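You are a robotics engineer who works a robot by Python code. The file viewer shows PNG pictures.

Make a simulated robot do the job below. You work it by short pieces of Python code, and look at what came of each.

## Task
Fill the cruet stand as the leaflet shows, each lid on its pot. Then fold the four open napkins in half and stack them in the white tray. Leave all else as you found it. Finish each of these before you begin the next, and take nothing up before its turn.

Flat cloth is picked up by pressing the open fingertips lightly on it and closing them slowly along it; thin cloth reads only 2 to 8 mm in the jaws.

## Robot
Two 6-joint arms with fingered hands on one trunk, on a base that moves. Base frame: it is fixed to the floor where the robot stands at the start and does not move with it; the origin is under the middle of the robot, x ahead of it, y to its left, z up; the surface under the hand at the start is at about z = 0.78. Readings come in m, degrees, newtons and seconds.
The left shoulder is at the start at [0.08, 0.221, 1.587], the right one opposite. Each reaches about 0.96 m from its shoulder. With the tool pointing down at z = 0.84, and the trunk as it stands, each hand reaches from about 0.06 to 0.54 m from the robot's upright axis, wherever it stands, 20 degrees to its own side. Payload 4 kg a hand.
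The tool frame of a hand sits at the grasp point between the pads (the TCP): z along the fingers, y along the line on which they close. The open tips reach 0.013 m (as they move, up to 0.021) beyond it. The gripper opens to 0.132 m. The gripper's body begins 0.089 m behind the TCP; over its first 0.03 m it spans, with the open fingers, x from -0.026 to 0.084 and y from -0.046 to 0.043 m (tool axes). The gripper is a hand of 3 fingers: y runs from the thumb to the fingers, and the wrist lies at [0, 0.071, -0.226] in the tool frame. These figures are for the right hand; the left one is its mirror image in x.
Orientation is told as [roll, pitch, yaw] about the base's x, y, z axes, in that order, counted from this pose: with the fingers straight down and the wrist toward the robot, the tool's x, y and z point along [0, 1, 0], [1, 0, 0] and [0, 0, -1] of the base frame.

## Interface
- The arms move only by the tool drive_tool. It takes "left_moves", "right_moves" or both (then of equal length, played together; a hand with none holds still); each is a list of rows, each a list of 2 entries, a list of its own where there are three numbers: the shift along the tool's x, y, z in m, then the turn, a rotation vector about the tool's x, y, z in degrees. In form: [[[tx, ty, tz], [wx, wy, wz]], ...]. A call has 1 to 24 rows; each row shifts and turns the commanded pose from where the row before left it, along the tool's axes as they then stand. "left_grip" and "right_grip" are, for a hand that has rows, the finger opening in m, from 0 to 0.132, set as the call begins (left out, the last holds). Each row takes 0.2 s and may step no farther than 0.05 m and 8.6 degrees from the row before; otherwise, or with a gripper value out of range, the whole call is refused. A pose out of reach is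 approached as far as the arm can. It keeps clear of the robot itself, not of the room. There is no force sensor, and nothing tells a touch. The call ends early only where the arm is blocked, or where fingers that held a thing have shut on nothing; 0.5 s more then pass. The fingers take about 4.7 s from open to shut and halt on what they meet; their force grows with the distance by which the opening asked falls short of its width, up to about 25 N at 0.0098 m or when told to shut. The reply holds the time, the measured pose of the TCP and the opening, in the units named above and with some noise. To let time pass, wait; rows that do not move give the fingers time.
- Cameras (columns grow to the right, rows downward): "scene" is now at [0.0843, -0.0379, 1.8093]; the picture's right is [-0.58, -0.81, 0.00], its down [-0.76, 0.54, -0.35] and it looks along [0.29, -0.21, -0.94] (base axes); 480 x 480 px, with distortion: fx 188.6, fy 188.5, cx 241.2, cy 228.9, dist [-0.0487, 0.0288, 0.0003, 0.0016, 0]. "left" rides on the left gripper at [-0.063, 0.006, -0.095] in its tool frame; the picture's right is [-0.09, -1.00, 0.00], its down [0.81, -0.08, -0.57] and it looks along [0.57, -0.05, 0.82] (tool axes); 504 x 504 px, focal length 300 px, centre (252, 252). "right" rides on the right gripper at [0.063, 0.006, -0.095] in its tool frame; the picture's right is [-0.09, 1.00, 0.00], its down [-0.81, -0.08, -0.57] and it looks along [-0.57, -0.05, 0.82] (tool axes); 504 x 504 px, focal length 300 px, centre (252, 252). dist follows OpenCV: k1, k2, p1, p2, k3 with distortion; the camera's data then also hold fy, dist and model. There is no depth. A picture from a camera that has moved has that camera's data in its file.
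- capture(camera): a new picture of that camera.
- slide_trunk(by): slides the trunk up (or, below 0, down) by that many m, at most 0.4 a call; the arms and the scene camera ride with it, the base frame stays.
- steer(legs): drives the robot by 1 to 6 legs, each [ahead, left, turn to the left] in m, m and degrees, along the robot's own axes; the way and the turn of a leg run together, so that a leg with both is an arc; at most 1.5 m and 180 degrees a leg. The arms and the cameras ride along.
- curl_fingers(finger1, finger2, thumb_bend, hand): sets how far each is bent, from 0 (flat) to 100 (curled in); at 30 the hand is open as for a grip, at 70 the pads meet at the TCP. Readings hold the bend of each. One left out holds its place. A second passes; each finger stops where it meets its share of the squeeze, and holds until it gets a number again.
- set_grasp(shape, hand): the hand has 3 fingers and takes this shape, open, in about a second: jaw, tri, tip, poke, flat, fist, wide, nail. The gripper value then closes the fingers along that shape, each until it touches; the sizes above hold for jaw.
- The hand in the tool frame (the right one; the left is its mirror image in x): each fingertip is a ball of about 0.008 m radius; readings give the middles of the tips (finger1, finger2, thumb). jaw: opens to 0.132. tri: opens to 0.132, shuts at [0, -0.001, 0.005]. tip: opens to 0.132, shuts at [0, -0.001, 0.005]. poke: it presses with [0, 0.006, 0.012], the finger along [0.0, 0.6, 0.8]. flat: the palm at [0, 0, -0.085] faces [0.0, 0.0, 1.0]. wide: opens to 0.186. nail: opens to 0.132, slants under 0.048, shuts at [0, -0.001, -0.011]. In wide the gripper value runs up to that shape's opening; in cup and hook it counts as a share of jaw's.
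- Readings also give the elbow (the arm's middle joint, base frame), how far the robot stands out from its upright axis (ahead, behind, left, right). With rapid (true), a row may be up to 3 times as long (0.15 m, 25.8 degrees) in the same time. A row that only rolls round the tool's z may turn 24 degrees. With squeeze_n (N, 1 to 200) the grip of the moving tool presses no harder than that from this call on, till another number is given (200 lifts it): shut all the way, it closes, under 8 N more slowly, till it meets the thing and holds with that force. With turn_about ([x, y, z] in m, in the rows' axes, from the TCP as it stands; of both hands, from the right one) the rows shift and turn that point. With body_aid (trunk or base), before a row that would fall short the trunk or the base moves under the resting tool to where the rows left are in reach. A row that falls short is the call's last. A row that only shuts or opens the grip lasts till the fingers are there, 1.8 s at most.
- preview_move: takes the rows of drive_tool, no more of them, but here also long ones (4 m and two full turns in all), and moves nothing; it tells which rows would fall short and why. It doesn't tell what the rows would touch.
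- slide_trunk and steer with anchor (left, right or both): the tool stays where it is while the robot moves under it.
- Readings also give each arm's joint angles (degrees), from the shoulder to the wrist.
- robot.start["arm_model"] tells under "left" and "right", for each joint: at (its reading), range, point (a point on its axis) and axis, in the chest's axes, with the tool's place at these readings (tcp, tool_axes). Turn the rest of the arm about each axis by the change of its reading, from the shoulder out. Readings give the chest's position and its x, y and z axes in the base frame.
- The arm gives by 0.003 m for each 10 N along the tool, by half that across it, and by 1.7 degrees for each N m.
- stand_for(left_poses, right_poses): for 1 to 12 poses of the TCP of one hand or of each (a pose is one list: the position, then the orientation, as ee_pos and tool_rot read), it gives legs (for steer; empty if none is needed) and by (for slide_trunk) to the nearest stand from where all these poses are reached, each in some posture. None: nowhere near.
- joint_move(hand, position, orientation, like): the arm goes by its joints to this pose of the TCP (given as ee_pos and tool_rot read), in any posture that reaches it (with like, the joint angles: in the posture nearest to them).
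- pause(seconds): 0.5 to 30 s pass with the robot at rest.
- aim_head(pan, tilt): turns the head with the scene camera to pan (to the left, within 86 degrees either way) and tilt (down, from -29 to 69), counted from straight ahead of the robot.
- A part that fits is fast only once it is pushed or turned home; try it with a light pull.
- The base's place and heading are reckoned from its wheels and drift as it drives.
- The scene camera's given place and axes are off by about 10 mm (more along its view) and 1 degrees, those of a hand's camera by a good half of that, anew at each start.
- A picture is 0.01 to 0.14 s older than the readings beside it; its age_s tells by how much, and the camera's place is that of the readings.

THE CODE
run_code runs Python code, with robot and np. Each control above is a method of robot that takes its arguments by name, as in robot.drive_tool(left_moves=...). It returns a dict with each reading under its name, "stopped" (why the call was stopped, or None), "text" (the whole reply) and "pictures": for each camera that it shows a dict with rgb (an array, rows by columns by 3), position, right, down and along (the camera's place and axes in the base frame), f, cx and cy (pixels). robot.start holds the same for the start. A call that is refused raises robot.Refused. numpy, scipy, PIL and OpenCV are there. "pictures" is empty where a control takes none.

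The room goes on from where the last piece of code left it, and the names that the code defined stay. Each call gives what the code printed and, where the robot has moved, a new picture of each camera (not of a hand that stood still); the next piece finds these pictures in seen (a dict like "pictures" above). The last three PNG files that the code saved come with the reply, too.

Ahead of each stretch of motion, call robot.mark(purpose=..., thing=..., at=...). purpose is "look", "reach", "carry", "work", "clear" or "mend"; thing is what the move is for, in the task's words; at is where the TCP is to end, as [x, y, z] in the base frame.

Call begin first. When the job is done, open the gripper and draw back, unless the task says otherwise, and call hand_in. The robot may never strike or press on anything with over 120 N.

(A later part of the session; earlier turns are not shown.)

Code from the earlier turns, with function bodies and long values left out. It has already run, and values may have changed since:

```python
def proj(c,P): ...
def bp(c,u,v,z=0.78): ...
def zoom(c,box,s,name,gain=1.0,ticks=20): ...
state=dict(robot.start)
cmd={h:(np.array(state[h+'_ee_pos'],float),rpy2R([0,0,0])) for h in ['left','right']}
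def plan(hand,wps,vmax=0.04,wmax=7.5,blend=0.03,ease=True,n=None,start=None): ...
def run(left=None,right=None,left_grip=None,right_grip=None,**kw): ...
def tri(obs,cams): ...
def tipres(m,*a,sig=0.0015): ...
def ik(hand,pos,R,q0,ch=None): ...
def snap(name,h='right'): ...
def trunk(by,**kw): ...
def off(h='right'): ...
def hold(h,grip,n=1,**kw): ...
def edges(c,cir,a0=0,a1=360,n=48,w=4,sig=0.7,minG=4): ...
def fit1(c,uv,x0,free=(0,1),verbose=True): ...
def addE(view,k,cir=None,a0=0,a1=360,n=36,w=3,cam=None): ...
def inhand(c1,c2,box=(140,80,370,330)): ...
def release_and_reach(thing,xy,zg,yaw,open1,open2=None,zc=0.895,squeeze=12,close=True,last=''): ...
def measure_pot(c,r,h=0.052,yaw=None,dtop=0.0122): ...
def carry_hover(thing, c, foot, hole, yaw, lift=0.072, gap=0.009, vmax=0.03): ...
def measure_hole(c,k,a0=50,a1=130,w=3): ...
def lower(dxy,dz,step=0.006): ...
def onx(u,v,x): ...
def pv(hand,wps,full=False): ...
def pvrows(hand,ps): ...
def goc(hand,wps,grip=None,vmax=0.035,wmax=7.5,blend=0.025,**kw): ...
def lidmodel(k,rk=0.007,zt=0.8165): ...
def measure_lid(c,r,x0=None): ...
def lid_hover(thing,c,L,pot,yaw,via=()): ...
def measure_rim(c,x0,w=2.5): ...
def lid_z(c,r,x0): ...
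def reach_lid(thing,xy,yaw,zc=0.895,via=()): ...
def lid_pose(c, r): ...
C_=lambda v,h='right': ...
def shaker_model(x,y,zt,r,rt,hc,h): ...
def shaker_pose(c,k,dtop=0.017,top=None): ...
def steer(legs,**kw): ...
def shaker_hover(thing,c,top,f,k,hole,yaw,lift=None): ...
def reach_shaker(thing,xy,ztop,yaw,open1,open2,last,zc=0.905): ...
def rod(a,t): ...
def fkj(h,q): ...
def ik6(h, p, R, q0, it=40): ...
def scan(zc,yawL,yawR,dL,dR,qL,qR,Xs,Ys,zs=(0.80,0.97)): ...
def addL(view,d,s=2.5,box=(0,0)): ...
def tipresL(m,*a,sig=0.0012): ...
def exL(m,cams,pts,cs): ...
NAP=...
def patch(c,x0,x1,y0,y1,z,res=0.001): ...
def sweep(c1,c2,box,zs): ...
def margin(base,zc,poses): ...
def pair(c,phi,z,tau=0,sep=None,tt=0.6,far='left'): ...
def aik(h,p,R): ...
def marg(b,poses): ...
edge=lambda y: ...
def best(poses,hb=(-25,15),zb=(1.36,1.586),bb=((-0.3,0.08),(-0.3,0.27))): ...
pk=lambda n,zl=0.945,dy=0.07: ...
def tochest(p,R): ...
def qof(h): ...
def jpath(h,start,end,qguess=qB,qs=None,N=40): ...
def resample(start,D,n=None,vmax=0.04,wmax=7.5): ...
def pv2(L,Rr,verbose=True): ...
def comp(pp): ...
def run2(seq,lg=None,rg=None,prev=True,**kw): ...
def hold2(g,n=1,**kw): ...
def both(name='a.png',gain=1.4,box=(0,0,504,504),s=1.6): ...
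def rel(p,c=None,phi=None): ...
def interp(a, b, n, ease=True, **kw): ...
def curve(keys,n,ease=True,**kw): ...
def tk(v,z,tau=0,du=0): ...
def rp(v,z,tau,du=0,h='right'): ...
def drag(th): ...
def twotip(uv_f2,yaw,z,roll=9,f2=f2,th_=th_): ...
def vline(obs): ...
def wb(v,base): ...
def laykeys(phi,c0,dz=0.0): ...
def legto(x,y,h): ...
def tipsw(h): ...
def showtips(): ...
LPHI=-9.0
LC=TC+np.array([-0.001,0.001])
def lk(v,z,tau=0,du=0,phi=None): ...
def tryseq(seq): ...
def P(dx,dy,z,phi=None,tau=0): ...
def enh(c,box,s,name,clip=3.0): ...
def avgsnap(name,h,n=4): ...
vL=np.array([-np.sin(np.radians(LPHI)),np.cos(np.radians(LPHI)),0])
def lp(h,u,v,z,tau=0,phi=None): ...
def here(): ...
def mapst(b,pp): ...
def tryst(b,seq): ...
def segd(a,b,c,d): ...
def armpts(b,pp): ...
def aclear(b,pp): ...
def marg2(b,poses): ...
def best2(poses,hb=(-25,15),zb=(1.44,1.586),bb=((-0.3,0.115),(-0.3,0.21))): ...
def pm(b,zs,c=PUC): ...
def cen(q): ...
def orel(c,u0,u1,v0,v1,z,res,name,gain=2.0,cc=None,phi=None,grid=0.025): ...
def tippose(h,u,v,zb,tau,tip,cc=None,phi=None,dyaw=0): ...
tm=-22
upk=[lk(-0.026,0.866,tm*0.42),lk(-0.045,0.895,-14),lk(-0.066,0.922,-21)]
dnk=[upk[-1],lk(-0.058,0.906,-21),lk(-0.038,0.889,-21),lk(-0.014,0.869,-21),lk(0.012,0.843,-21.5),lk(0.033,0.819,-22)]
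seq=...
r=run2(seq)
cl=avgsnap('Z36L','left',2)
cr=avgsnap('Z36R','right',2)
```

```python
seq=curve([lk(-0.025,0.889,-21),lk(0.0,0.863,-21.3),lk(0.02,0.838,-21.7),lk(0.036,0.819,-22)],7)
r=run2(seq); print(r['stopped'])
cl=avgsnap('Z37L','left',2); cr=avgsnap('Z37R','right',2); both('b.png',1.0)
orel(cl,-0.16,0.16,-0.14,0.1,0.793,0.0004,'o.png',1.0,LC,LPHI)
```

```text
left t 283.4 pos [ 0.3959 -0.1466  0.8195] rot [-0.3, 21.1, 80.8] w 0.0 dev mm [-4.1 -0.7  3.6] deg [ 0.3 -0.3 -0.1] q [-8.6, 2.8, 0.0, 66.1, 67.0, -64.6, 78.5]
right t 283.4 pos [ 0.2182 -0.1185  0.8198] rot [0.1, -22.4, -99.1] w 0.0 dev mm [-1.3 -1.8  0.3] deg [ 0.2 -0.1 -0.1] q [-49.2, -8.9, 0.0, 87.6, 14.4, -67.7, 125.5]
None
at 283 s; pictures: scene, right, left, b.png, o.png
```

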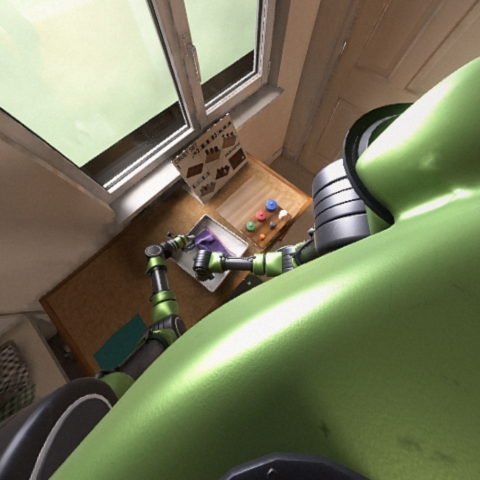

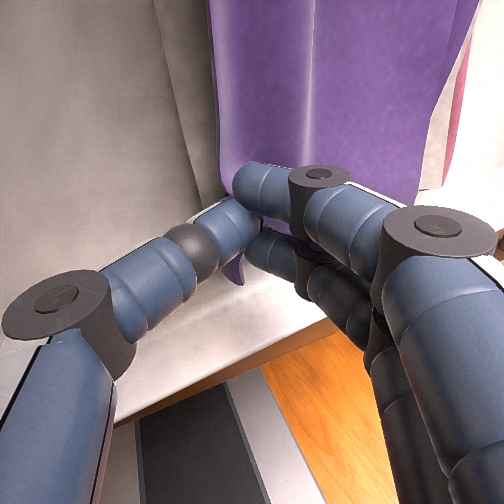

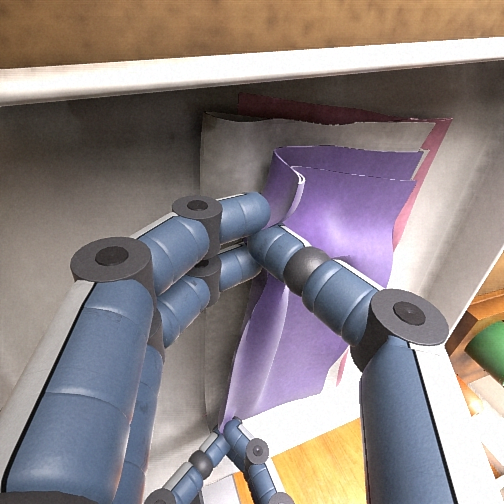

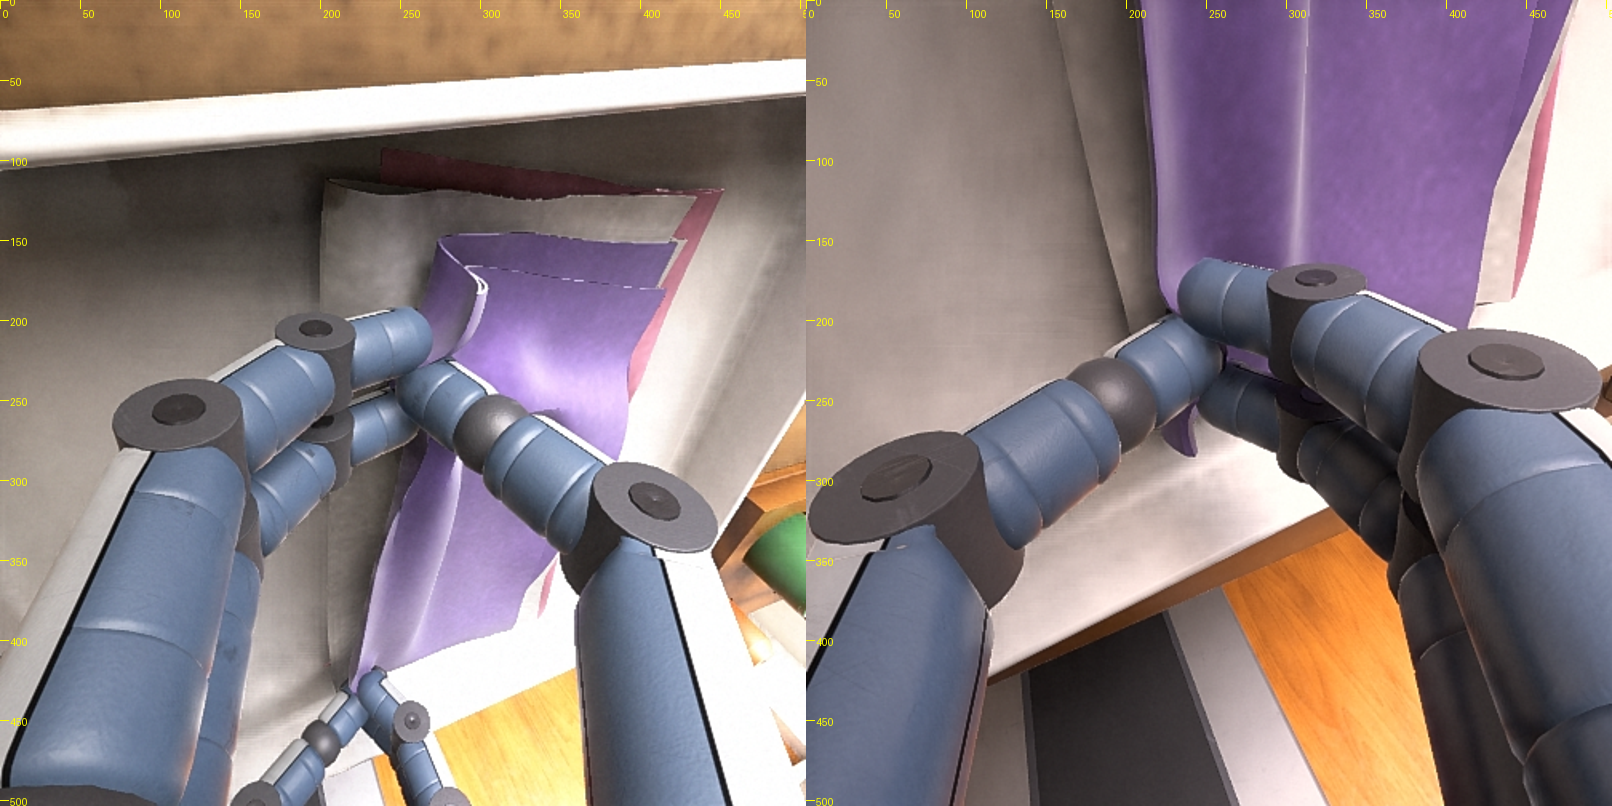

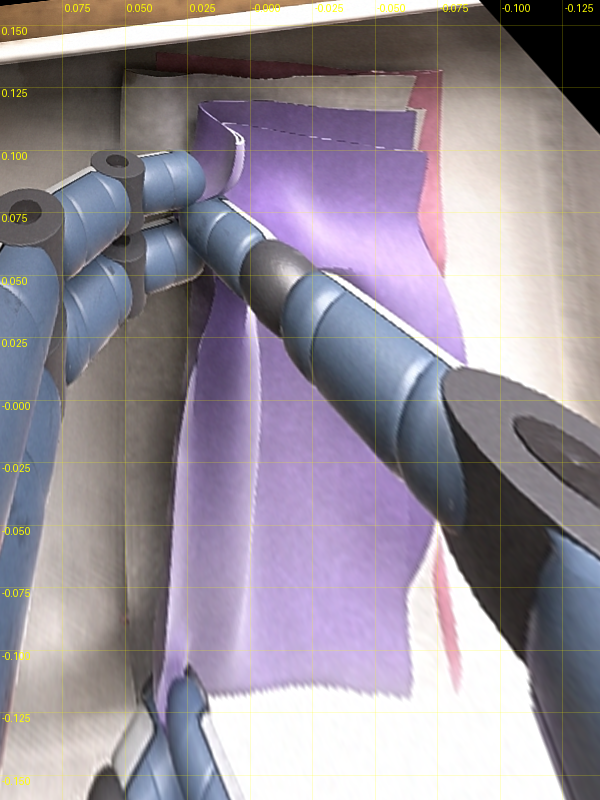

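```python
pl,Rl=cmd['left']; pr,Rq=cmd['right']
ss=(0.05,0.2,0.4,0.6,0.8,0.95,1.0)
L=[(pl+(vL*0.022+[0,0,-0.001])*s,Rl) for s in ss]; Rr=[(pr+(vL*0.022+[0,0,-0.001])*s,Rq) for s in ss]
assert pv2(L,Rr)
robot.mark(purpose='clear',thing='purple napkin',at=list(L[-1][0]))
r=run(left=L,right=Rr,left_grip=0.024,right_grip=0.024); print(r['stopped'])
cl=avgsnap('Z38L','left',2); cr=avgsnap('Z38R','right',1); both('b.png',1.0)
orel(cl,-0.16,0.16,-0.14,0.1,0.793,0.0004,'o.png',1.0,LC,LPHI)
```

```text
left t 285.2 pos [ 0.3996 -0.126   0.8185] rot [-0.3, 21.1, 80.8] w 0.0254 dev mm [-3.9 -1.9  3.6] deg [ 0.3 -0.3 -0.1] q [-5.4, 2.0, 0.0, 66.9, 66.4, -67.3, 77.2]
right t 285.2 pos [ 0.221  -0.0974  0.8185] rot [0.1, -22.4, -99.1] w 0.025 dev mm [-1.9 -2.4 -0. ] deg [ 0.2 -0.1 -0.1] q [-52.2, -6.7, 0.0, 85.3, 13.8, -66.9, 128.6]
None
at 285 s; pictures: scene, right, left, b.png, o.png
```

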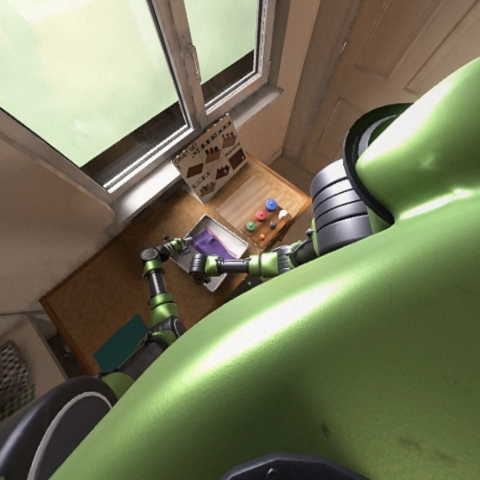

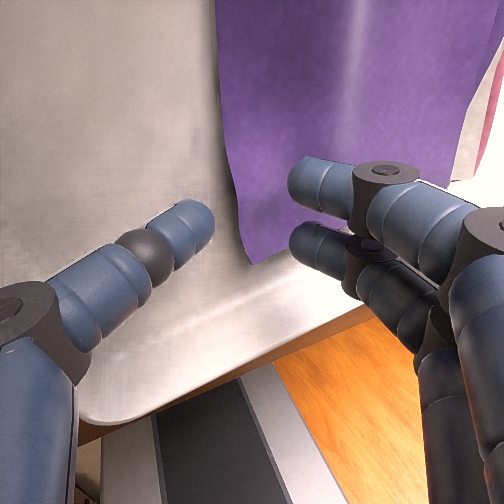

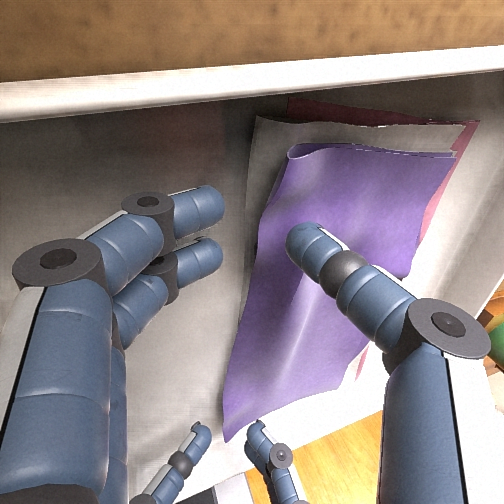

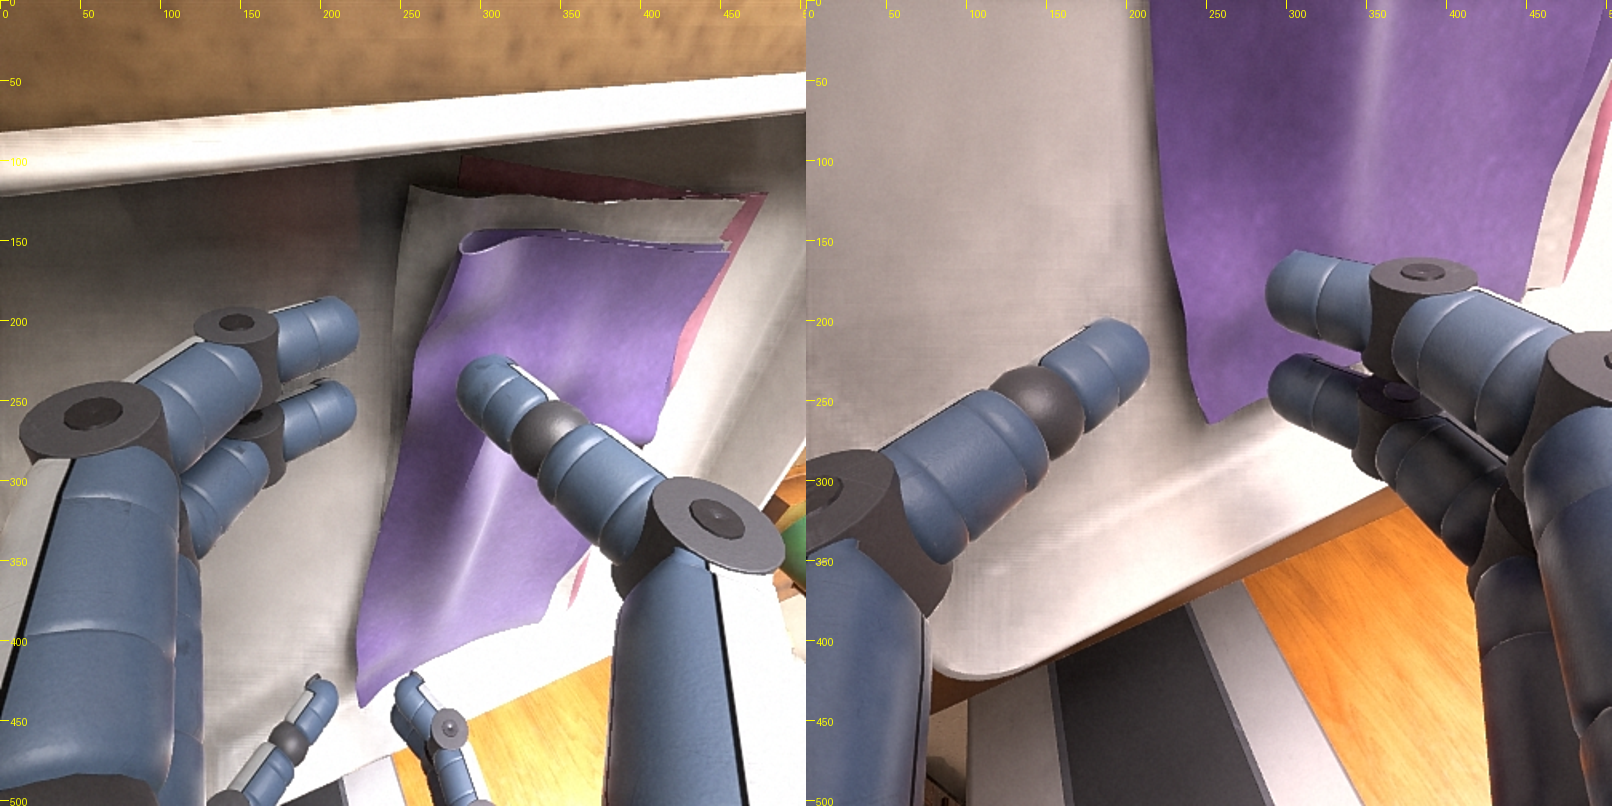

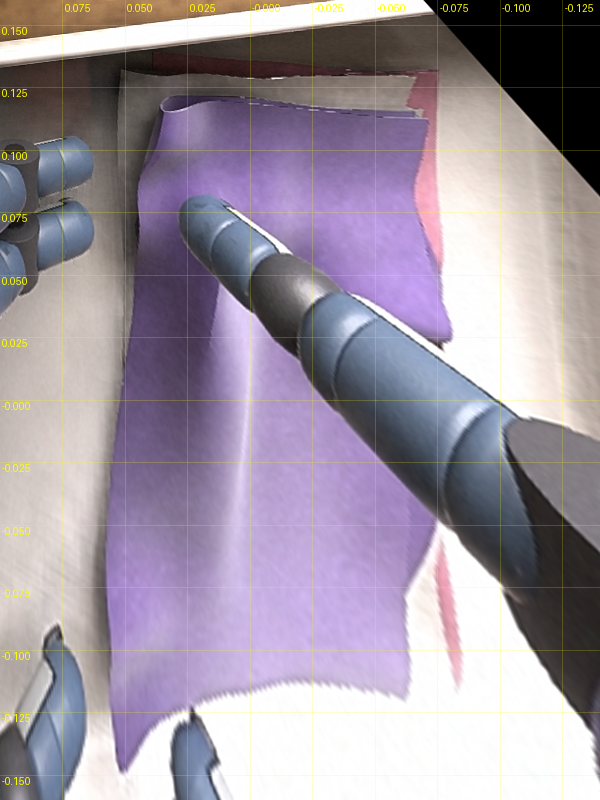

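```python
tg=comp(pair(lk(0.005,0.885)[:2],LPHI,0.885))
mid={h:(cmd[h][0]+[0,0,0.03],cmd[h][1]) for h in cmd}
L=plan('left',[mid['left'],tg['left']],n=7); Rr=plan('right',[mid['right'],tg['right']],n=7)
assert pv2(L,Rr)
robot.mark(purpose='clear',thing='purple napkin',at=list(L[-1][0]))
r=run(left=L,right=Rr); print(r['stopped'])
cl=avgsnap('Z39L','left',3); cr=avgsnap('Z39R','right',2); both('b.png',1.0)
enh(cl,(130,50,430,420),2.8,'z.png',2.0)
orel(cl,-0.16,0.16,-0.14,0.1,0.795,0.0004,'o.png',1.0,LC,LPHI)
```

```text
left t 287.1 pos [ 0.3905 -0.1781  0.886 ] rot [-0.2, -0.8, 81.0] w 0.0254 dev mm [-4.7 -1.6  4.1] deg [ 0.2 -0.2 -0. ] q [-23.6, 4.9, 0.0, 82.7, 34.8, -67.6, 115.1]
right t 287.1 pos [ 0.2131 -0.1497  0.8853] rot [0.1, -0.4, -99.0] w 0.025 dev mm [-1.5 -2.3 -0.2] deg [ 0.2 -0.1  0. ] q [-27.2, -19.7, 0.0, 106.2, 38.6, -76.0, 101.6]
None
at 287 s; pictures: scene, right, left, b.png, z.png, o.png
```

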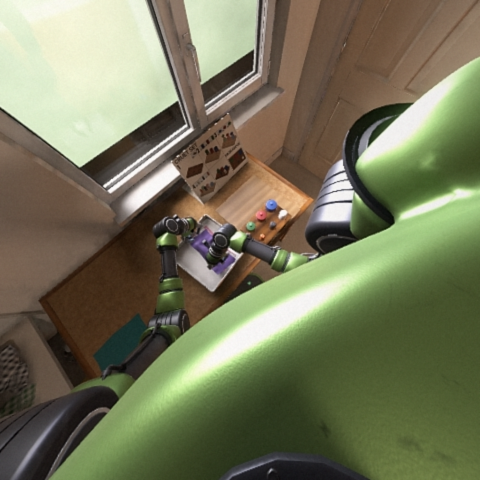

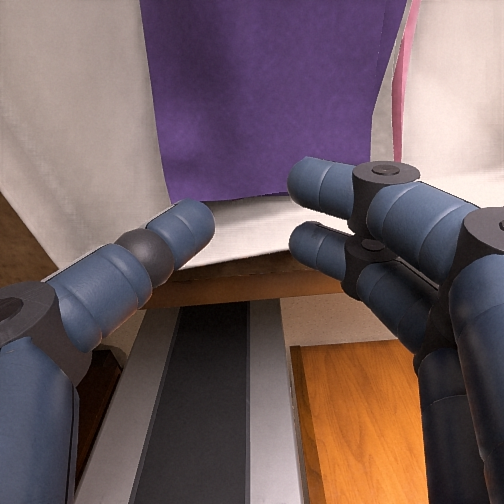

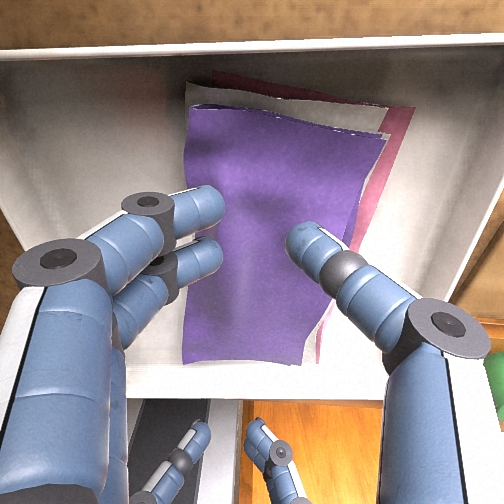

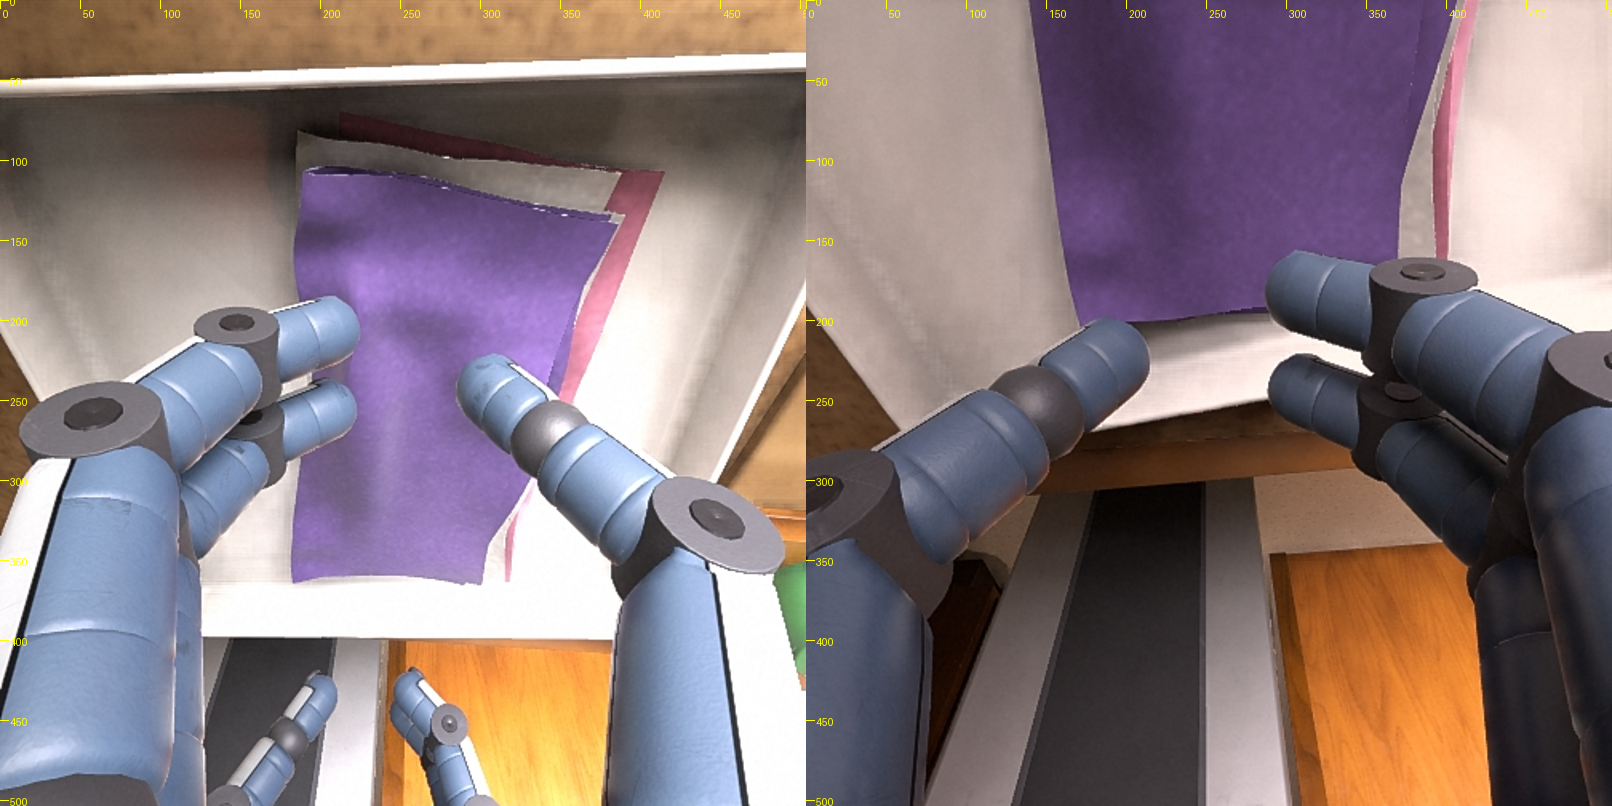

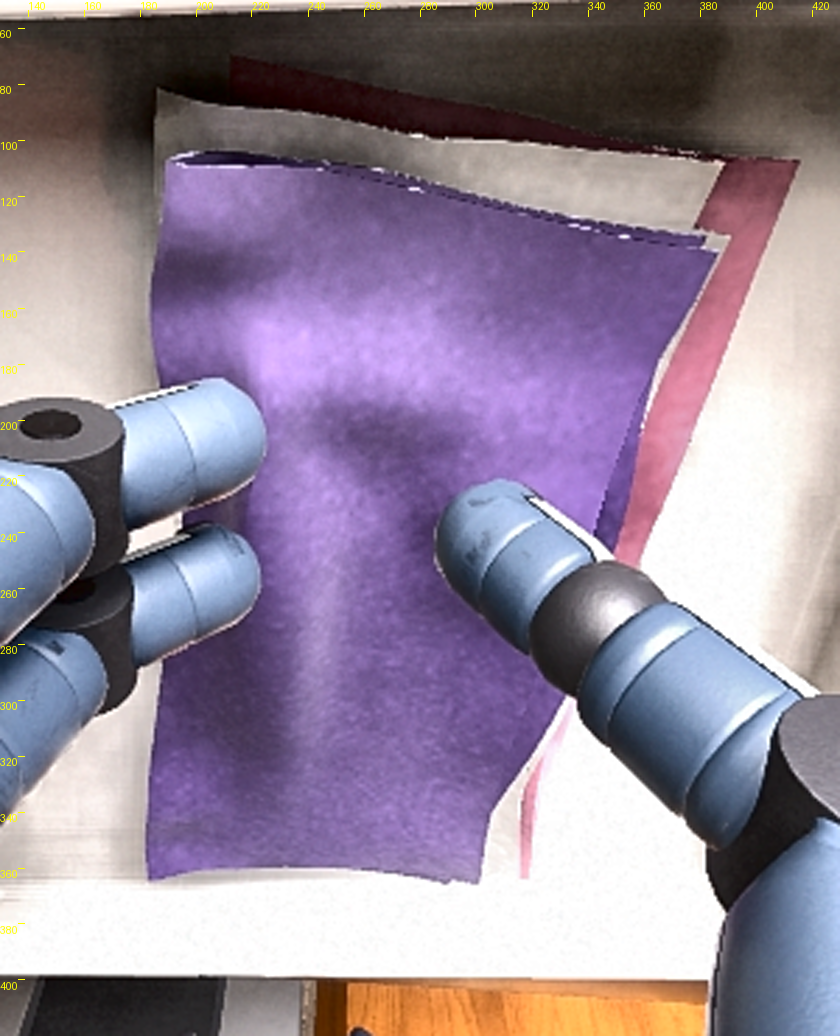

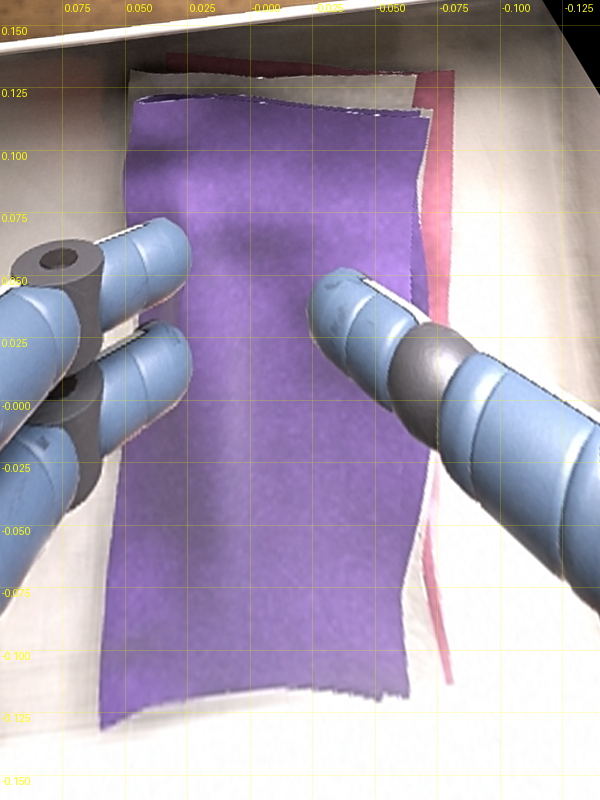

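```python
TEC=np.array([0.310,0.417])
def pm(b,zs,c=TEC,phi=-9.7): return [ (round(float(m[0]),1),)+m[2:] for m in [marg2(b,[pair(c,phi,z)]) for z in zs]]
print(best2([pair(TEC,-9.7,z) for z in (0.793,0.865)],zb=(1.535,1.537),bb=((-0.3,0.0),(-0.3,0.25))))
print(best2([pair(TEC,-9.7,z) for z in (0.793,0.955)],zb=(1.535,1.537),bb=((-0.3,0.0),(-0.3,0.25))))
for b in [(-0.11,0.25,0),(-0.12,0.25,3),(-0.13,0.245,0),(-0.10,0.245,5),(-0.14,0.24,-3)]:
    o=armpts((*b,1.536),pair(TEC,-9.7,0.8))
    print(b,pm((*b,1.536),(0.793,0.865,0.955)),pm((*b,1.586),(0.955,)),None if o is None else o['left'][0].round(3))
```

```text
(array([-0.079,  0.249, 14.572,  1.536]), (np.float64(14.098628752896072), 0, 'left', 'bend'))
(array([-0.105,  0.25 , 14.466,  1.536]), (np.float64(-0.6641782304237189), 1, 'both', 'arms'))
(-0.11, 0.25, 0) [(8.2, 'right', 'az'), (8.2, 'right', 'az'), (-6.7, 'both', 'arms')] [(2.8, 'both', 'arms')] [ 0.215  0.22  -0.351]
(-0.12, 0.25, 3) [(11.4, 'right', 'az'), (11.4, 'right', 'az'), (-4.6, 'both', 'arms')] [(4.9, 'both', 'arms')] [ 0.243  0.209 -0.338]
(-0.13, 0.245, 0) [(10.0, 'right', 'az'), (10.0, 'right', 'az'), (-6.9, 'both', 'arms')] [(2.7, 'both', 'arms')] [ 0.241  0.221 -0.339]
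(-0.1, 0.245, 5) [(10.1, 'right', 'az'), (10.1, 'right', 'az'), (-6.0, 'both', 'arms')] [(3.5, 'both', 'arms')] [ 0.226  0.206 -0.346]
(-0.14, 0.24, -3) [(8.5, 'right', 'az'), (8.5, 'right', 'az'), (-9.2, 'both', 'arms')] [(0.3, 'both', 'arms')] [ 0.238  0.233 -0.34 ]
at 287 s; pictures: none, as the robot has not moved
```

```python
EB=(-0.12,0.248,3.0,here()[3])
OFFS={h:off(h) for h in cmd}
tg=comp(mapst((EB[0]+0.003,EB[1],EB[2],EB[3]),pair(TEC,-9.7,0.866)))
L=plan('left',[tg['left']],vmax=0.04); Rr=plan('right',[tg['right']],n=len(L))
print(len(L),[round(aclear(here(),{'left':a,'right':b}),3) for a,b in zip(L,Rr)])
assert pv2(L,Rr)
robot.mark(purpose='reach',thing='teal napkin',at=list(pair(TEC,-9.7,0.866)['left'][0]))
r=run(left=L,right=Rr); print(r['stopped'])
if not r['stopped']:
    r=steer([legto(*EB[:3])])
cl=avgsnap('Z40L','left',2); cr=avgsnap('Z40R','right',2); both('b.png',2.0)
```

```text
5 [np.float64(0.189), np.float64(0.169), np.float64(0.148), np.float64(0.126), np.float64(0.117)]
Traceback (most recent call last):
  File "code165", line 8, in <module>
    r=run(left=L,right=Rr); print(r['stopped'])
  File "code5", line 79, in run
    r=upd(robot.drive_tool(**a))
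          ~~~~~~~~~~~~~~~~^^^^^
Refused: row 2 steps farther than a row can; nothing moved
at 287 s; pictures: scene
```

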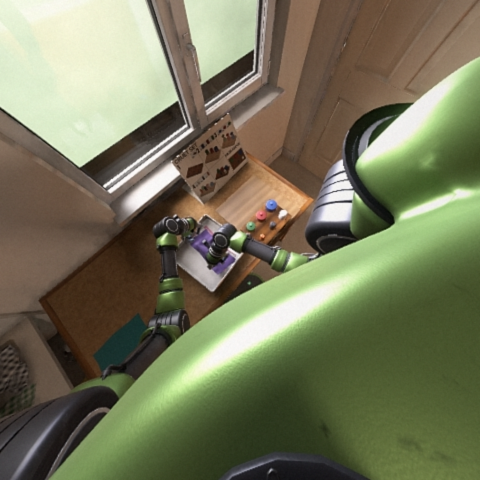

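```python
n=max(len(plan(h,[tg[h]],vmax=0.04)) for h in cmd)
L=plan('left',[tg['left']],n=n); Rr=plan('right',[tg['right']],n=n); print(n)
assert pv2(L,Rr)
r=run(left=L,right=Rr); print(r['stopped'])
if not r['stopped']:
    r=steer([legto(*EB[:3])])
cl=avgsnap('Z40L','left',2); cr=avgsnap('Z40R','right',2); both('b.png',2.0)
```

```text
7
left t 289.6 pos [ 0.4878 -0.0649  0.8662] rot [-0.1, -0.6, 58.9] w 0.0254 dev mm [-3.9 -1.2  4.3] deg [-0.1 -0.1 -0.1] q [-3.3, 13.7, 0.0, 68.0, 38.8, -89.3, 77.4]
right t 289.6 pos [0.3326 0.0275 0.8663] rot [0.3, -0.4, -120.9] w 0.025 dev mm [-1.7 -2.2  0.1] deg [ 0.  -0.4  0.1] q [-51.9, 4.9, 0.0, 79.3, 20.9, -49.2, 145.5]
None
left t 292.1 pos [0.3963 0.4096 0.8662] rot [-0.1, -0.5, 80.7] w 0.0254 dev mm [-3.2 -2.6  4.3] deg [0. 0. 0.] q [-3.3, 13.6, 0.0, 68.0, 38.8, -89.2, 77.4]
right t 292.1 pos [0.2186 0.4377 0.8663] rot [0.0, -0.5, -99.2] w 0.025 dev mm [-0.8 -2.7  0.1] deg [0. 0. 0.] q [-51.7, 5.0, 0.0, 79.1, 21.4, -49.5, 145.2]
[-0.1182, 0.2495, 3.4] [-0.1179, 0.2537, 1.5362] None
at 292 s; pictures: scene, right, left, b.png
```

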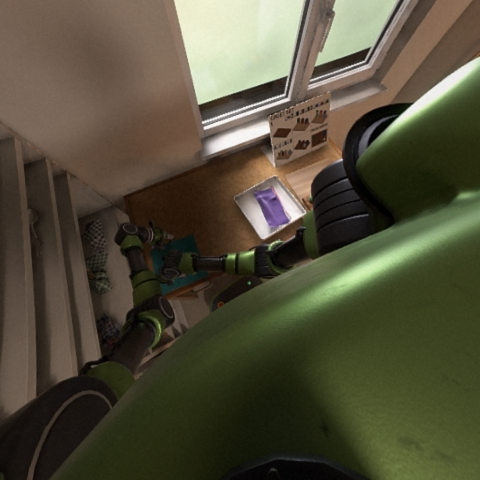

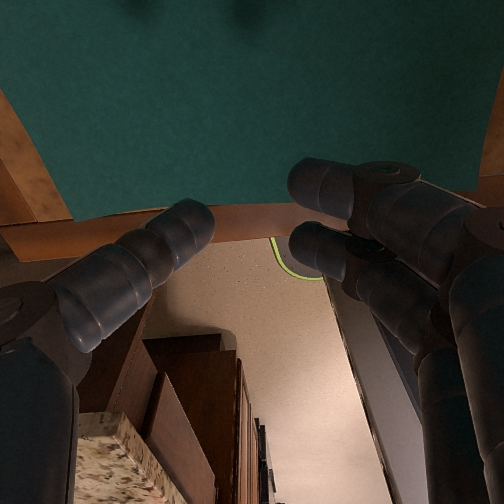

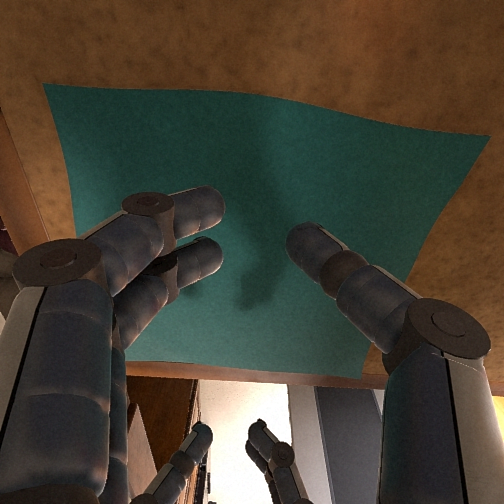

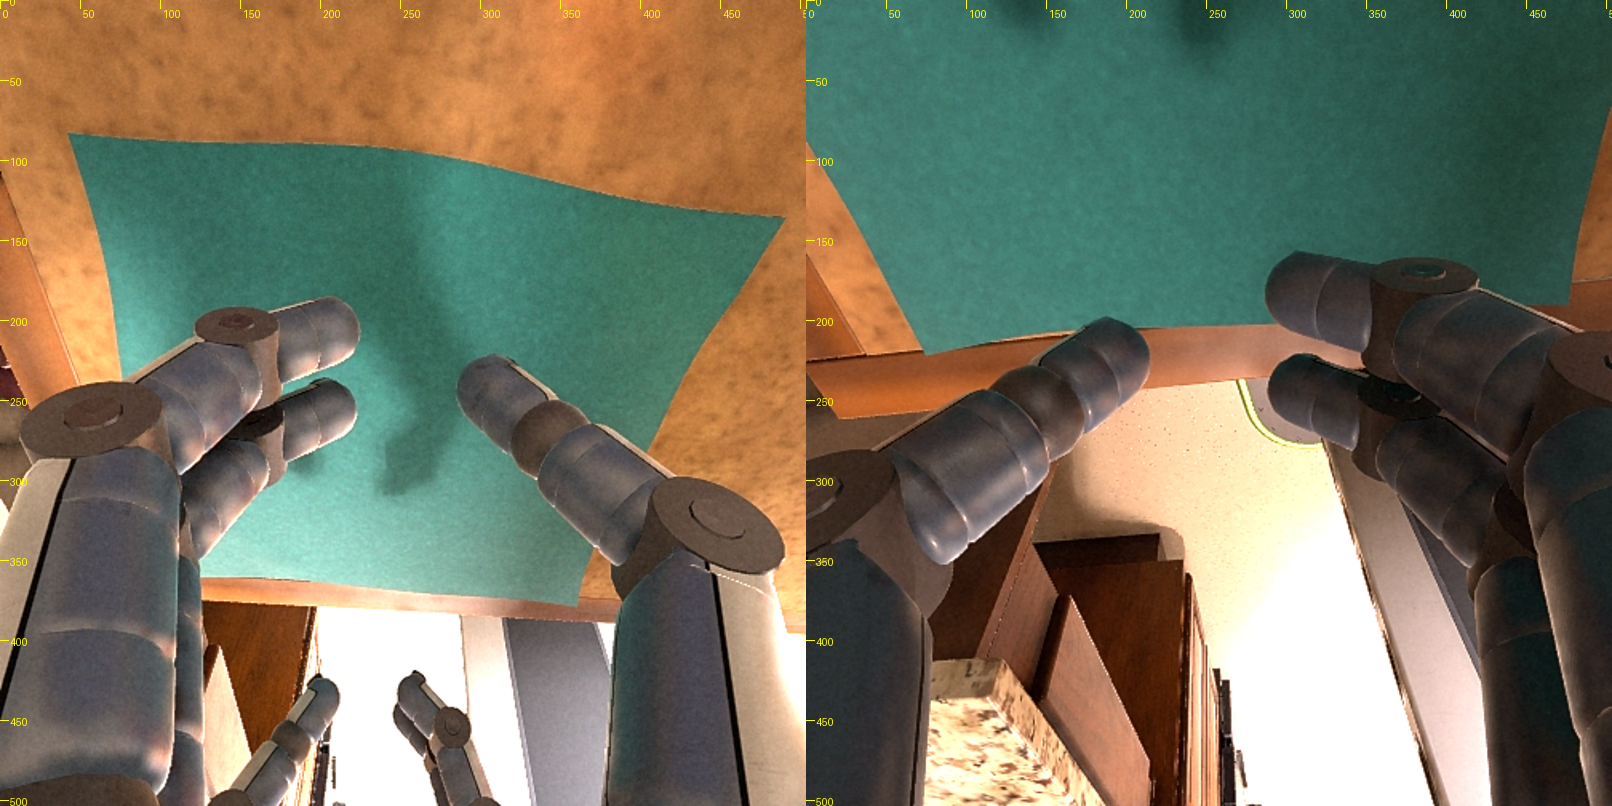

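```python
NC=TEC.copy(); NPHI=-9.7
pts={}
for n,c,u,v in [('FL',cl,42.5,83.5),('FR',cl,490.5,136),('NR',cl,360.5,379),('NRr',cr,476.5,191),('NL',cr,74.5,221.5)]:
    p=bp(c,u,v,0.7818); pts[n]=p[:2]; print(n,np.round(p,4),rel(p))
NAP['teal']=np.array([pts['FR'],pts['FL'],pts['NL'],(pts['NR']+pts['NRr'])/2])
NC,NPHI=cen(NAP['teal']); NPHI=float(NPHI); print(NC,NPHI)
orel(cl,-0.16,0.16,-0.16,0.16,0.7818,0.0004,'o.png',2.0)
r=robot.capture(camera='scene'); sc=r['pictures']['scene']; zoom(sc,(220,165,340,255),8,'z2.png',gain=1.0)
```

```text
FL [0.4497 0.5197 0.7818] [0.1204 0.1248]
FR [0.4065 0.2729 0.7818] [ 0.1194 -0.1258]
NR [0.1604 0.3122 0.7818] [-0.1299 -0.1285]
NRr [0.1605 0.3104 0.7818] [-0.1294 -0.1302]
NL [0.2027 0.5606 0.7818] [-0.13    0.1234]
[0.3048 0.4161] -9.133143179372281
at 292 s; pictures: o.png, z2.png
```

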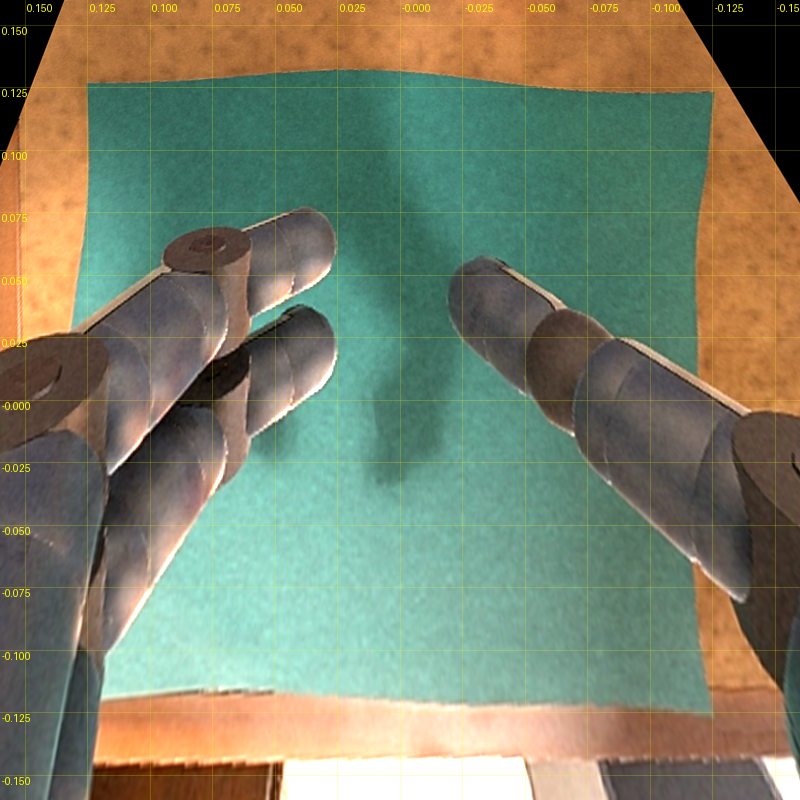

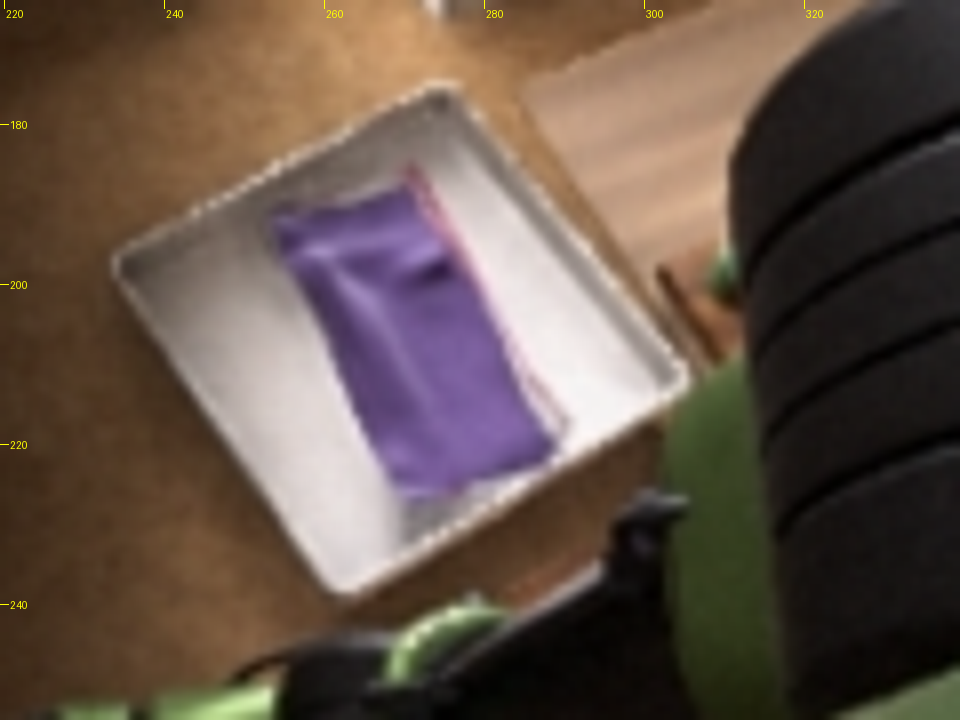

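```python
uN=np.array([np.cos(np.radians(NPHI)),np.sin(np.radians(NPHI))]); vN=np.array([-uN[1],uN[0]]); PC=NC+0.004*uN+0.002*vN
OFFS={h:off(h) for h in cmd}
c0=(np.array(state['left_ee_pos'])+state['right_ee_pos'])/2
robot.mark(purpose='reach',thing='teal napkin',at=list(pair(PC,NPHI,0.793)['left'][0]))
r=run2(interp((c0[0],c0[1],-9.2,c0[2],0),(*PC,NPHI,0.800,0),4))
OFFS={h:off(h) for h in cmd}
robot.mark(purpose='work',thing='teal napkin',at=list(pair(PC,NPHI,0.793)['left'][0]))
r=run2(interp((*PC,NPHI,0.7995,0),(*PC,NPHI,0.7928,0),2),prev=False)
showtips(); dv={h:(off(h)-OFFS[h]).round(4) for h in cmd}; print(dv)
cl=snap('Z41L','left'); cr=snap('Z41R','right')
if min(dv[h][2] for h in dv)>0.0009:
    r=hold2(0.0,6); print(r['stopped']); showtips()
cl=avgsnap('Z42L','left',2); cr=avgsnap('Z42R','right',2); both('b.png',2.2)
```

```text
left t 293.4 pos [0.3981 0.4019 0.7998] rot [-0.1, -0.6, 80.6] w 0.0254 dev mm [-3.1 -3.9  4.1] deg [-0.  -0.1 -0.3] q [-4.1, 19.0, 0.0, 48.3, 39.9, -77.7, 68.9]
right t 293.4 pos [0.2203 0.43   0.7999] rot [-0.1, -0.5, -99.2] w 0.025 dev mm [-0.7 -4.5 -0. ] deg [ 0.1  0.1 -0.1] q [-51.0, 7.9, 0.0, 63.8, 27.2, -38.4, 137.0]
left t 294.2 pos [0.3991 0.4035 0.7947] rot [-0.2, -0.6, 80.7] w 0.0254 dev mm [-1.9 -3.5  6. ] deg [-0.  -0.2 -0.2] q [-3.9, 19.9, 0.0, 45.9, 40.2, -76.5, 67.7]
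right t 294.2 pos [0.2213 0.4329 0.7948] rot [0.0, -0.3, -99.2] w 0.025 dev mm [ 0.4 -3.3  2. ] deg [ 0.3 -0.  -0.1] q [-51.1, 8.9, 0.0, 61.6, 28.1, -37.1, 136.0]
left w 0.0254 [((np.float64(0.107), np.float64(0.0226)), np.float64(0.7832)), ((np.float64(0.0834), np.float64(0.0226)), np.float64(0.7821)), ((np.float64(0.0948), np.float64(-0.0186)), np.float64(0.7827))]
right w 0.025 [((np.float64(-0.0732), np.float64(-0.0168)), np.float64(0.7817)), ((np.float64(-0.0975), np.float64(-0.017)), np.float64(0.7815)), ((np.float64(-0.0853), np.float64(0.0243)), np.float64(0.7825))]
{'left': array([0.0011, 0.0003, 0.0019]), 'right': array([0.0011, 0.0011, 0.002 ])}
left t 297.1 pos [0.399  0.4032 0.794 ] rot [-0.1, -0.6, 80.7] w 0.0012 dev mm [-2.  -3.8  5.3] deg [-0.  -0.1 -0.2] q [-3.9, 20.1, 0.0, 45.6, 40.2, -76.4, 67.6]
right t 297.1 pos [0.2215 0.432  0.7941] rot [-0.1, -0.4, -99.2] w 0.0 dev mm [ 0.6 -4.2  1.3] deg [ 0.2  0.1 -0.1] q [-51.0, 8.9, 0.0, 61.4, 28.2, -37.2, 135.9]
None
left w 0.0012 [((np.float64(0.1074), np.float64(0.0006)), np.float64(0.7816)), ((np.float64(0.0829), np.float64(0.0005)), np.float64(0.783)), ((np.float64(0.0951), np.float64(-0.0083)), np.float64(0.7839))]
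right w 0.0 [((np.float64(-0.0732), np.float64(0.0007)), np.float64(0.782)), ((np.float64(-0.0972), np.float64(0.0027)), np.float64(0.7811)), ((np.float64(-0.0848), np.float64(0.0016)), np.float64(0.7838))]
at 298 s; pictures: scene, right, left, b.png
```

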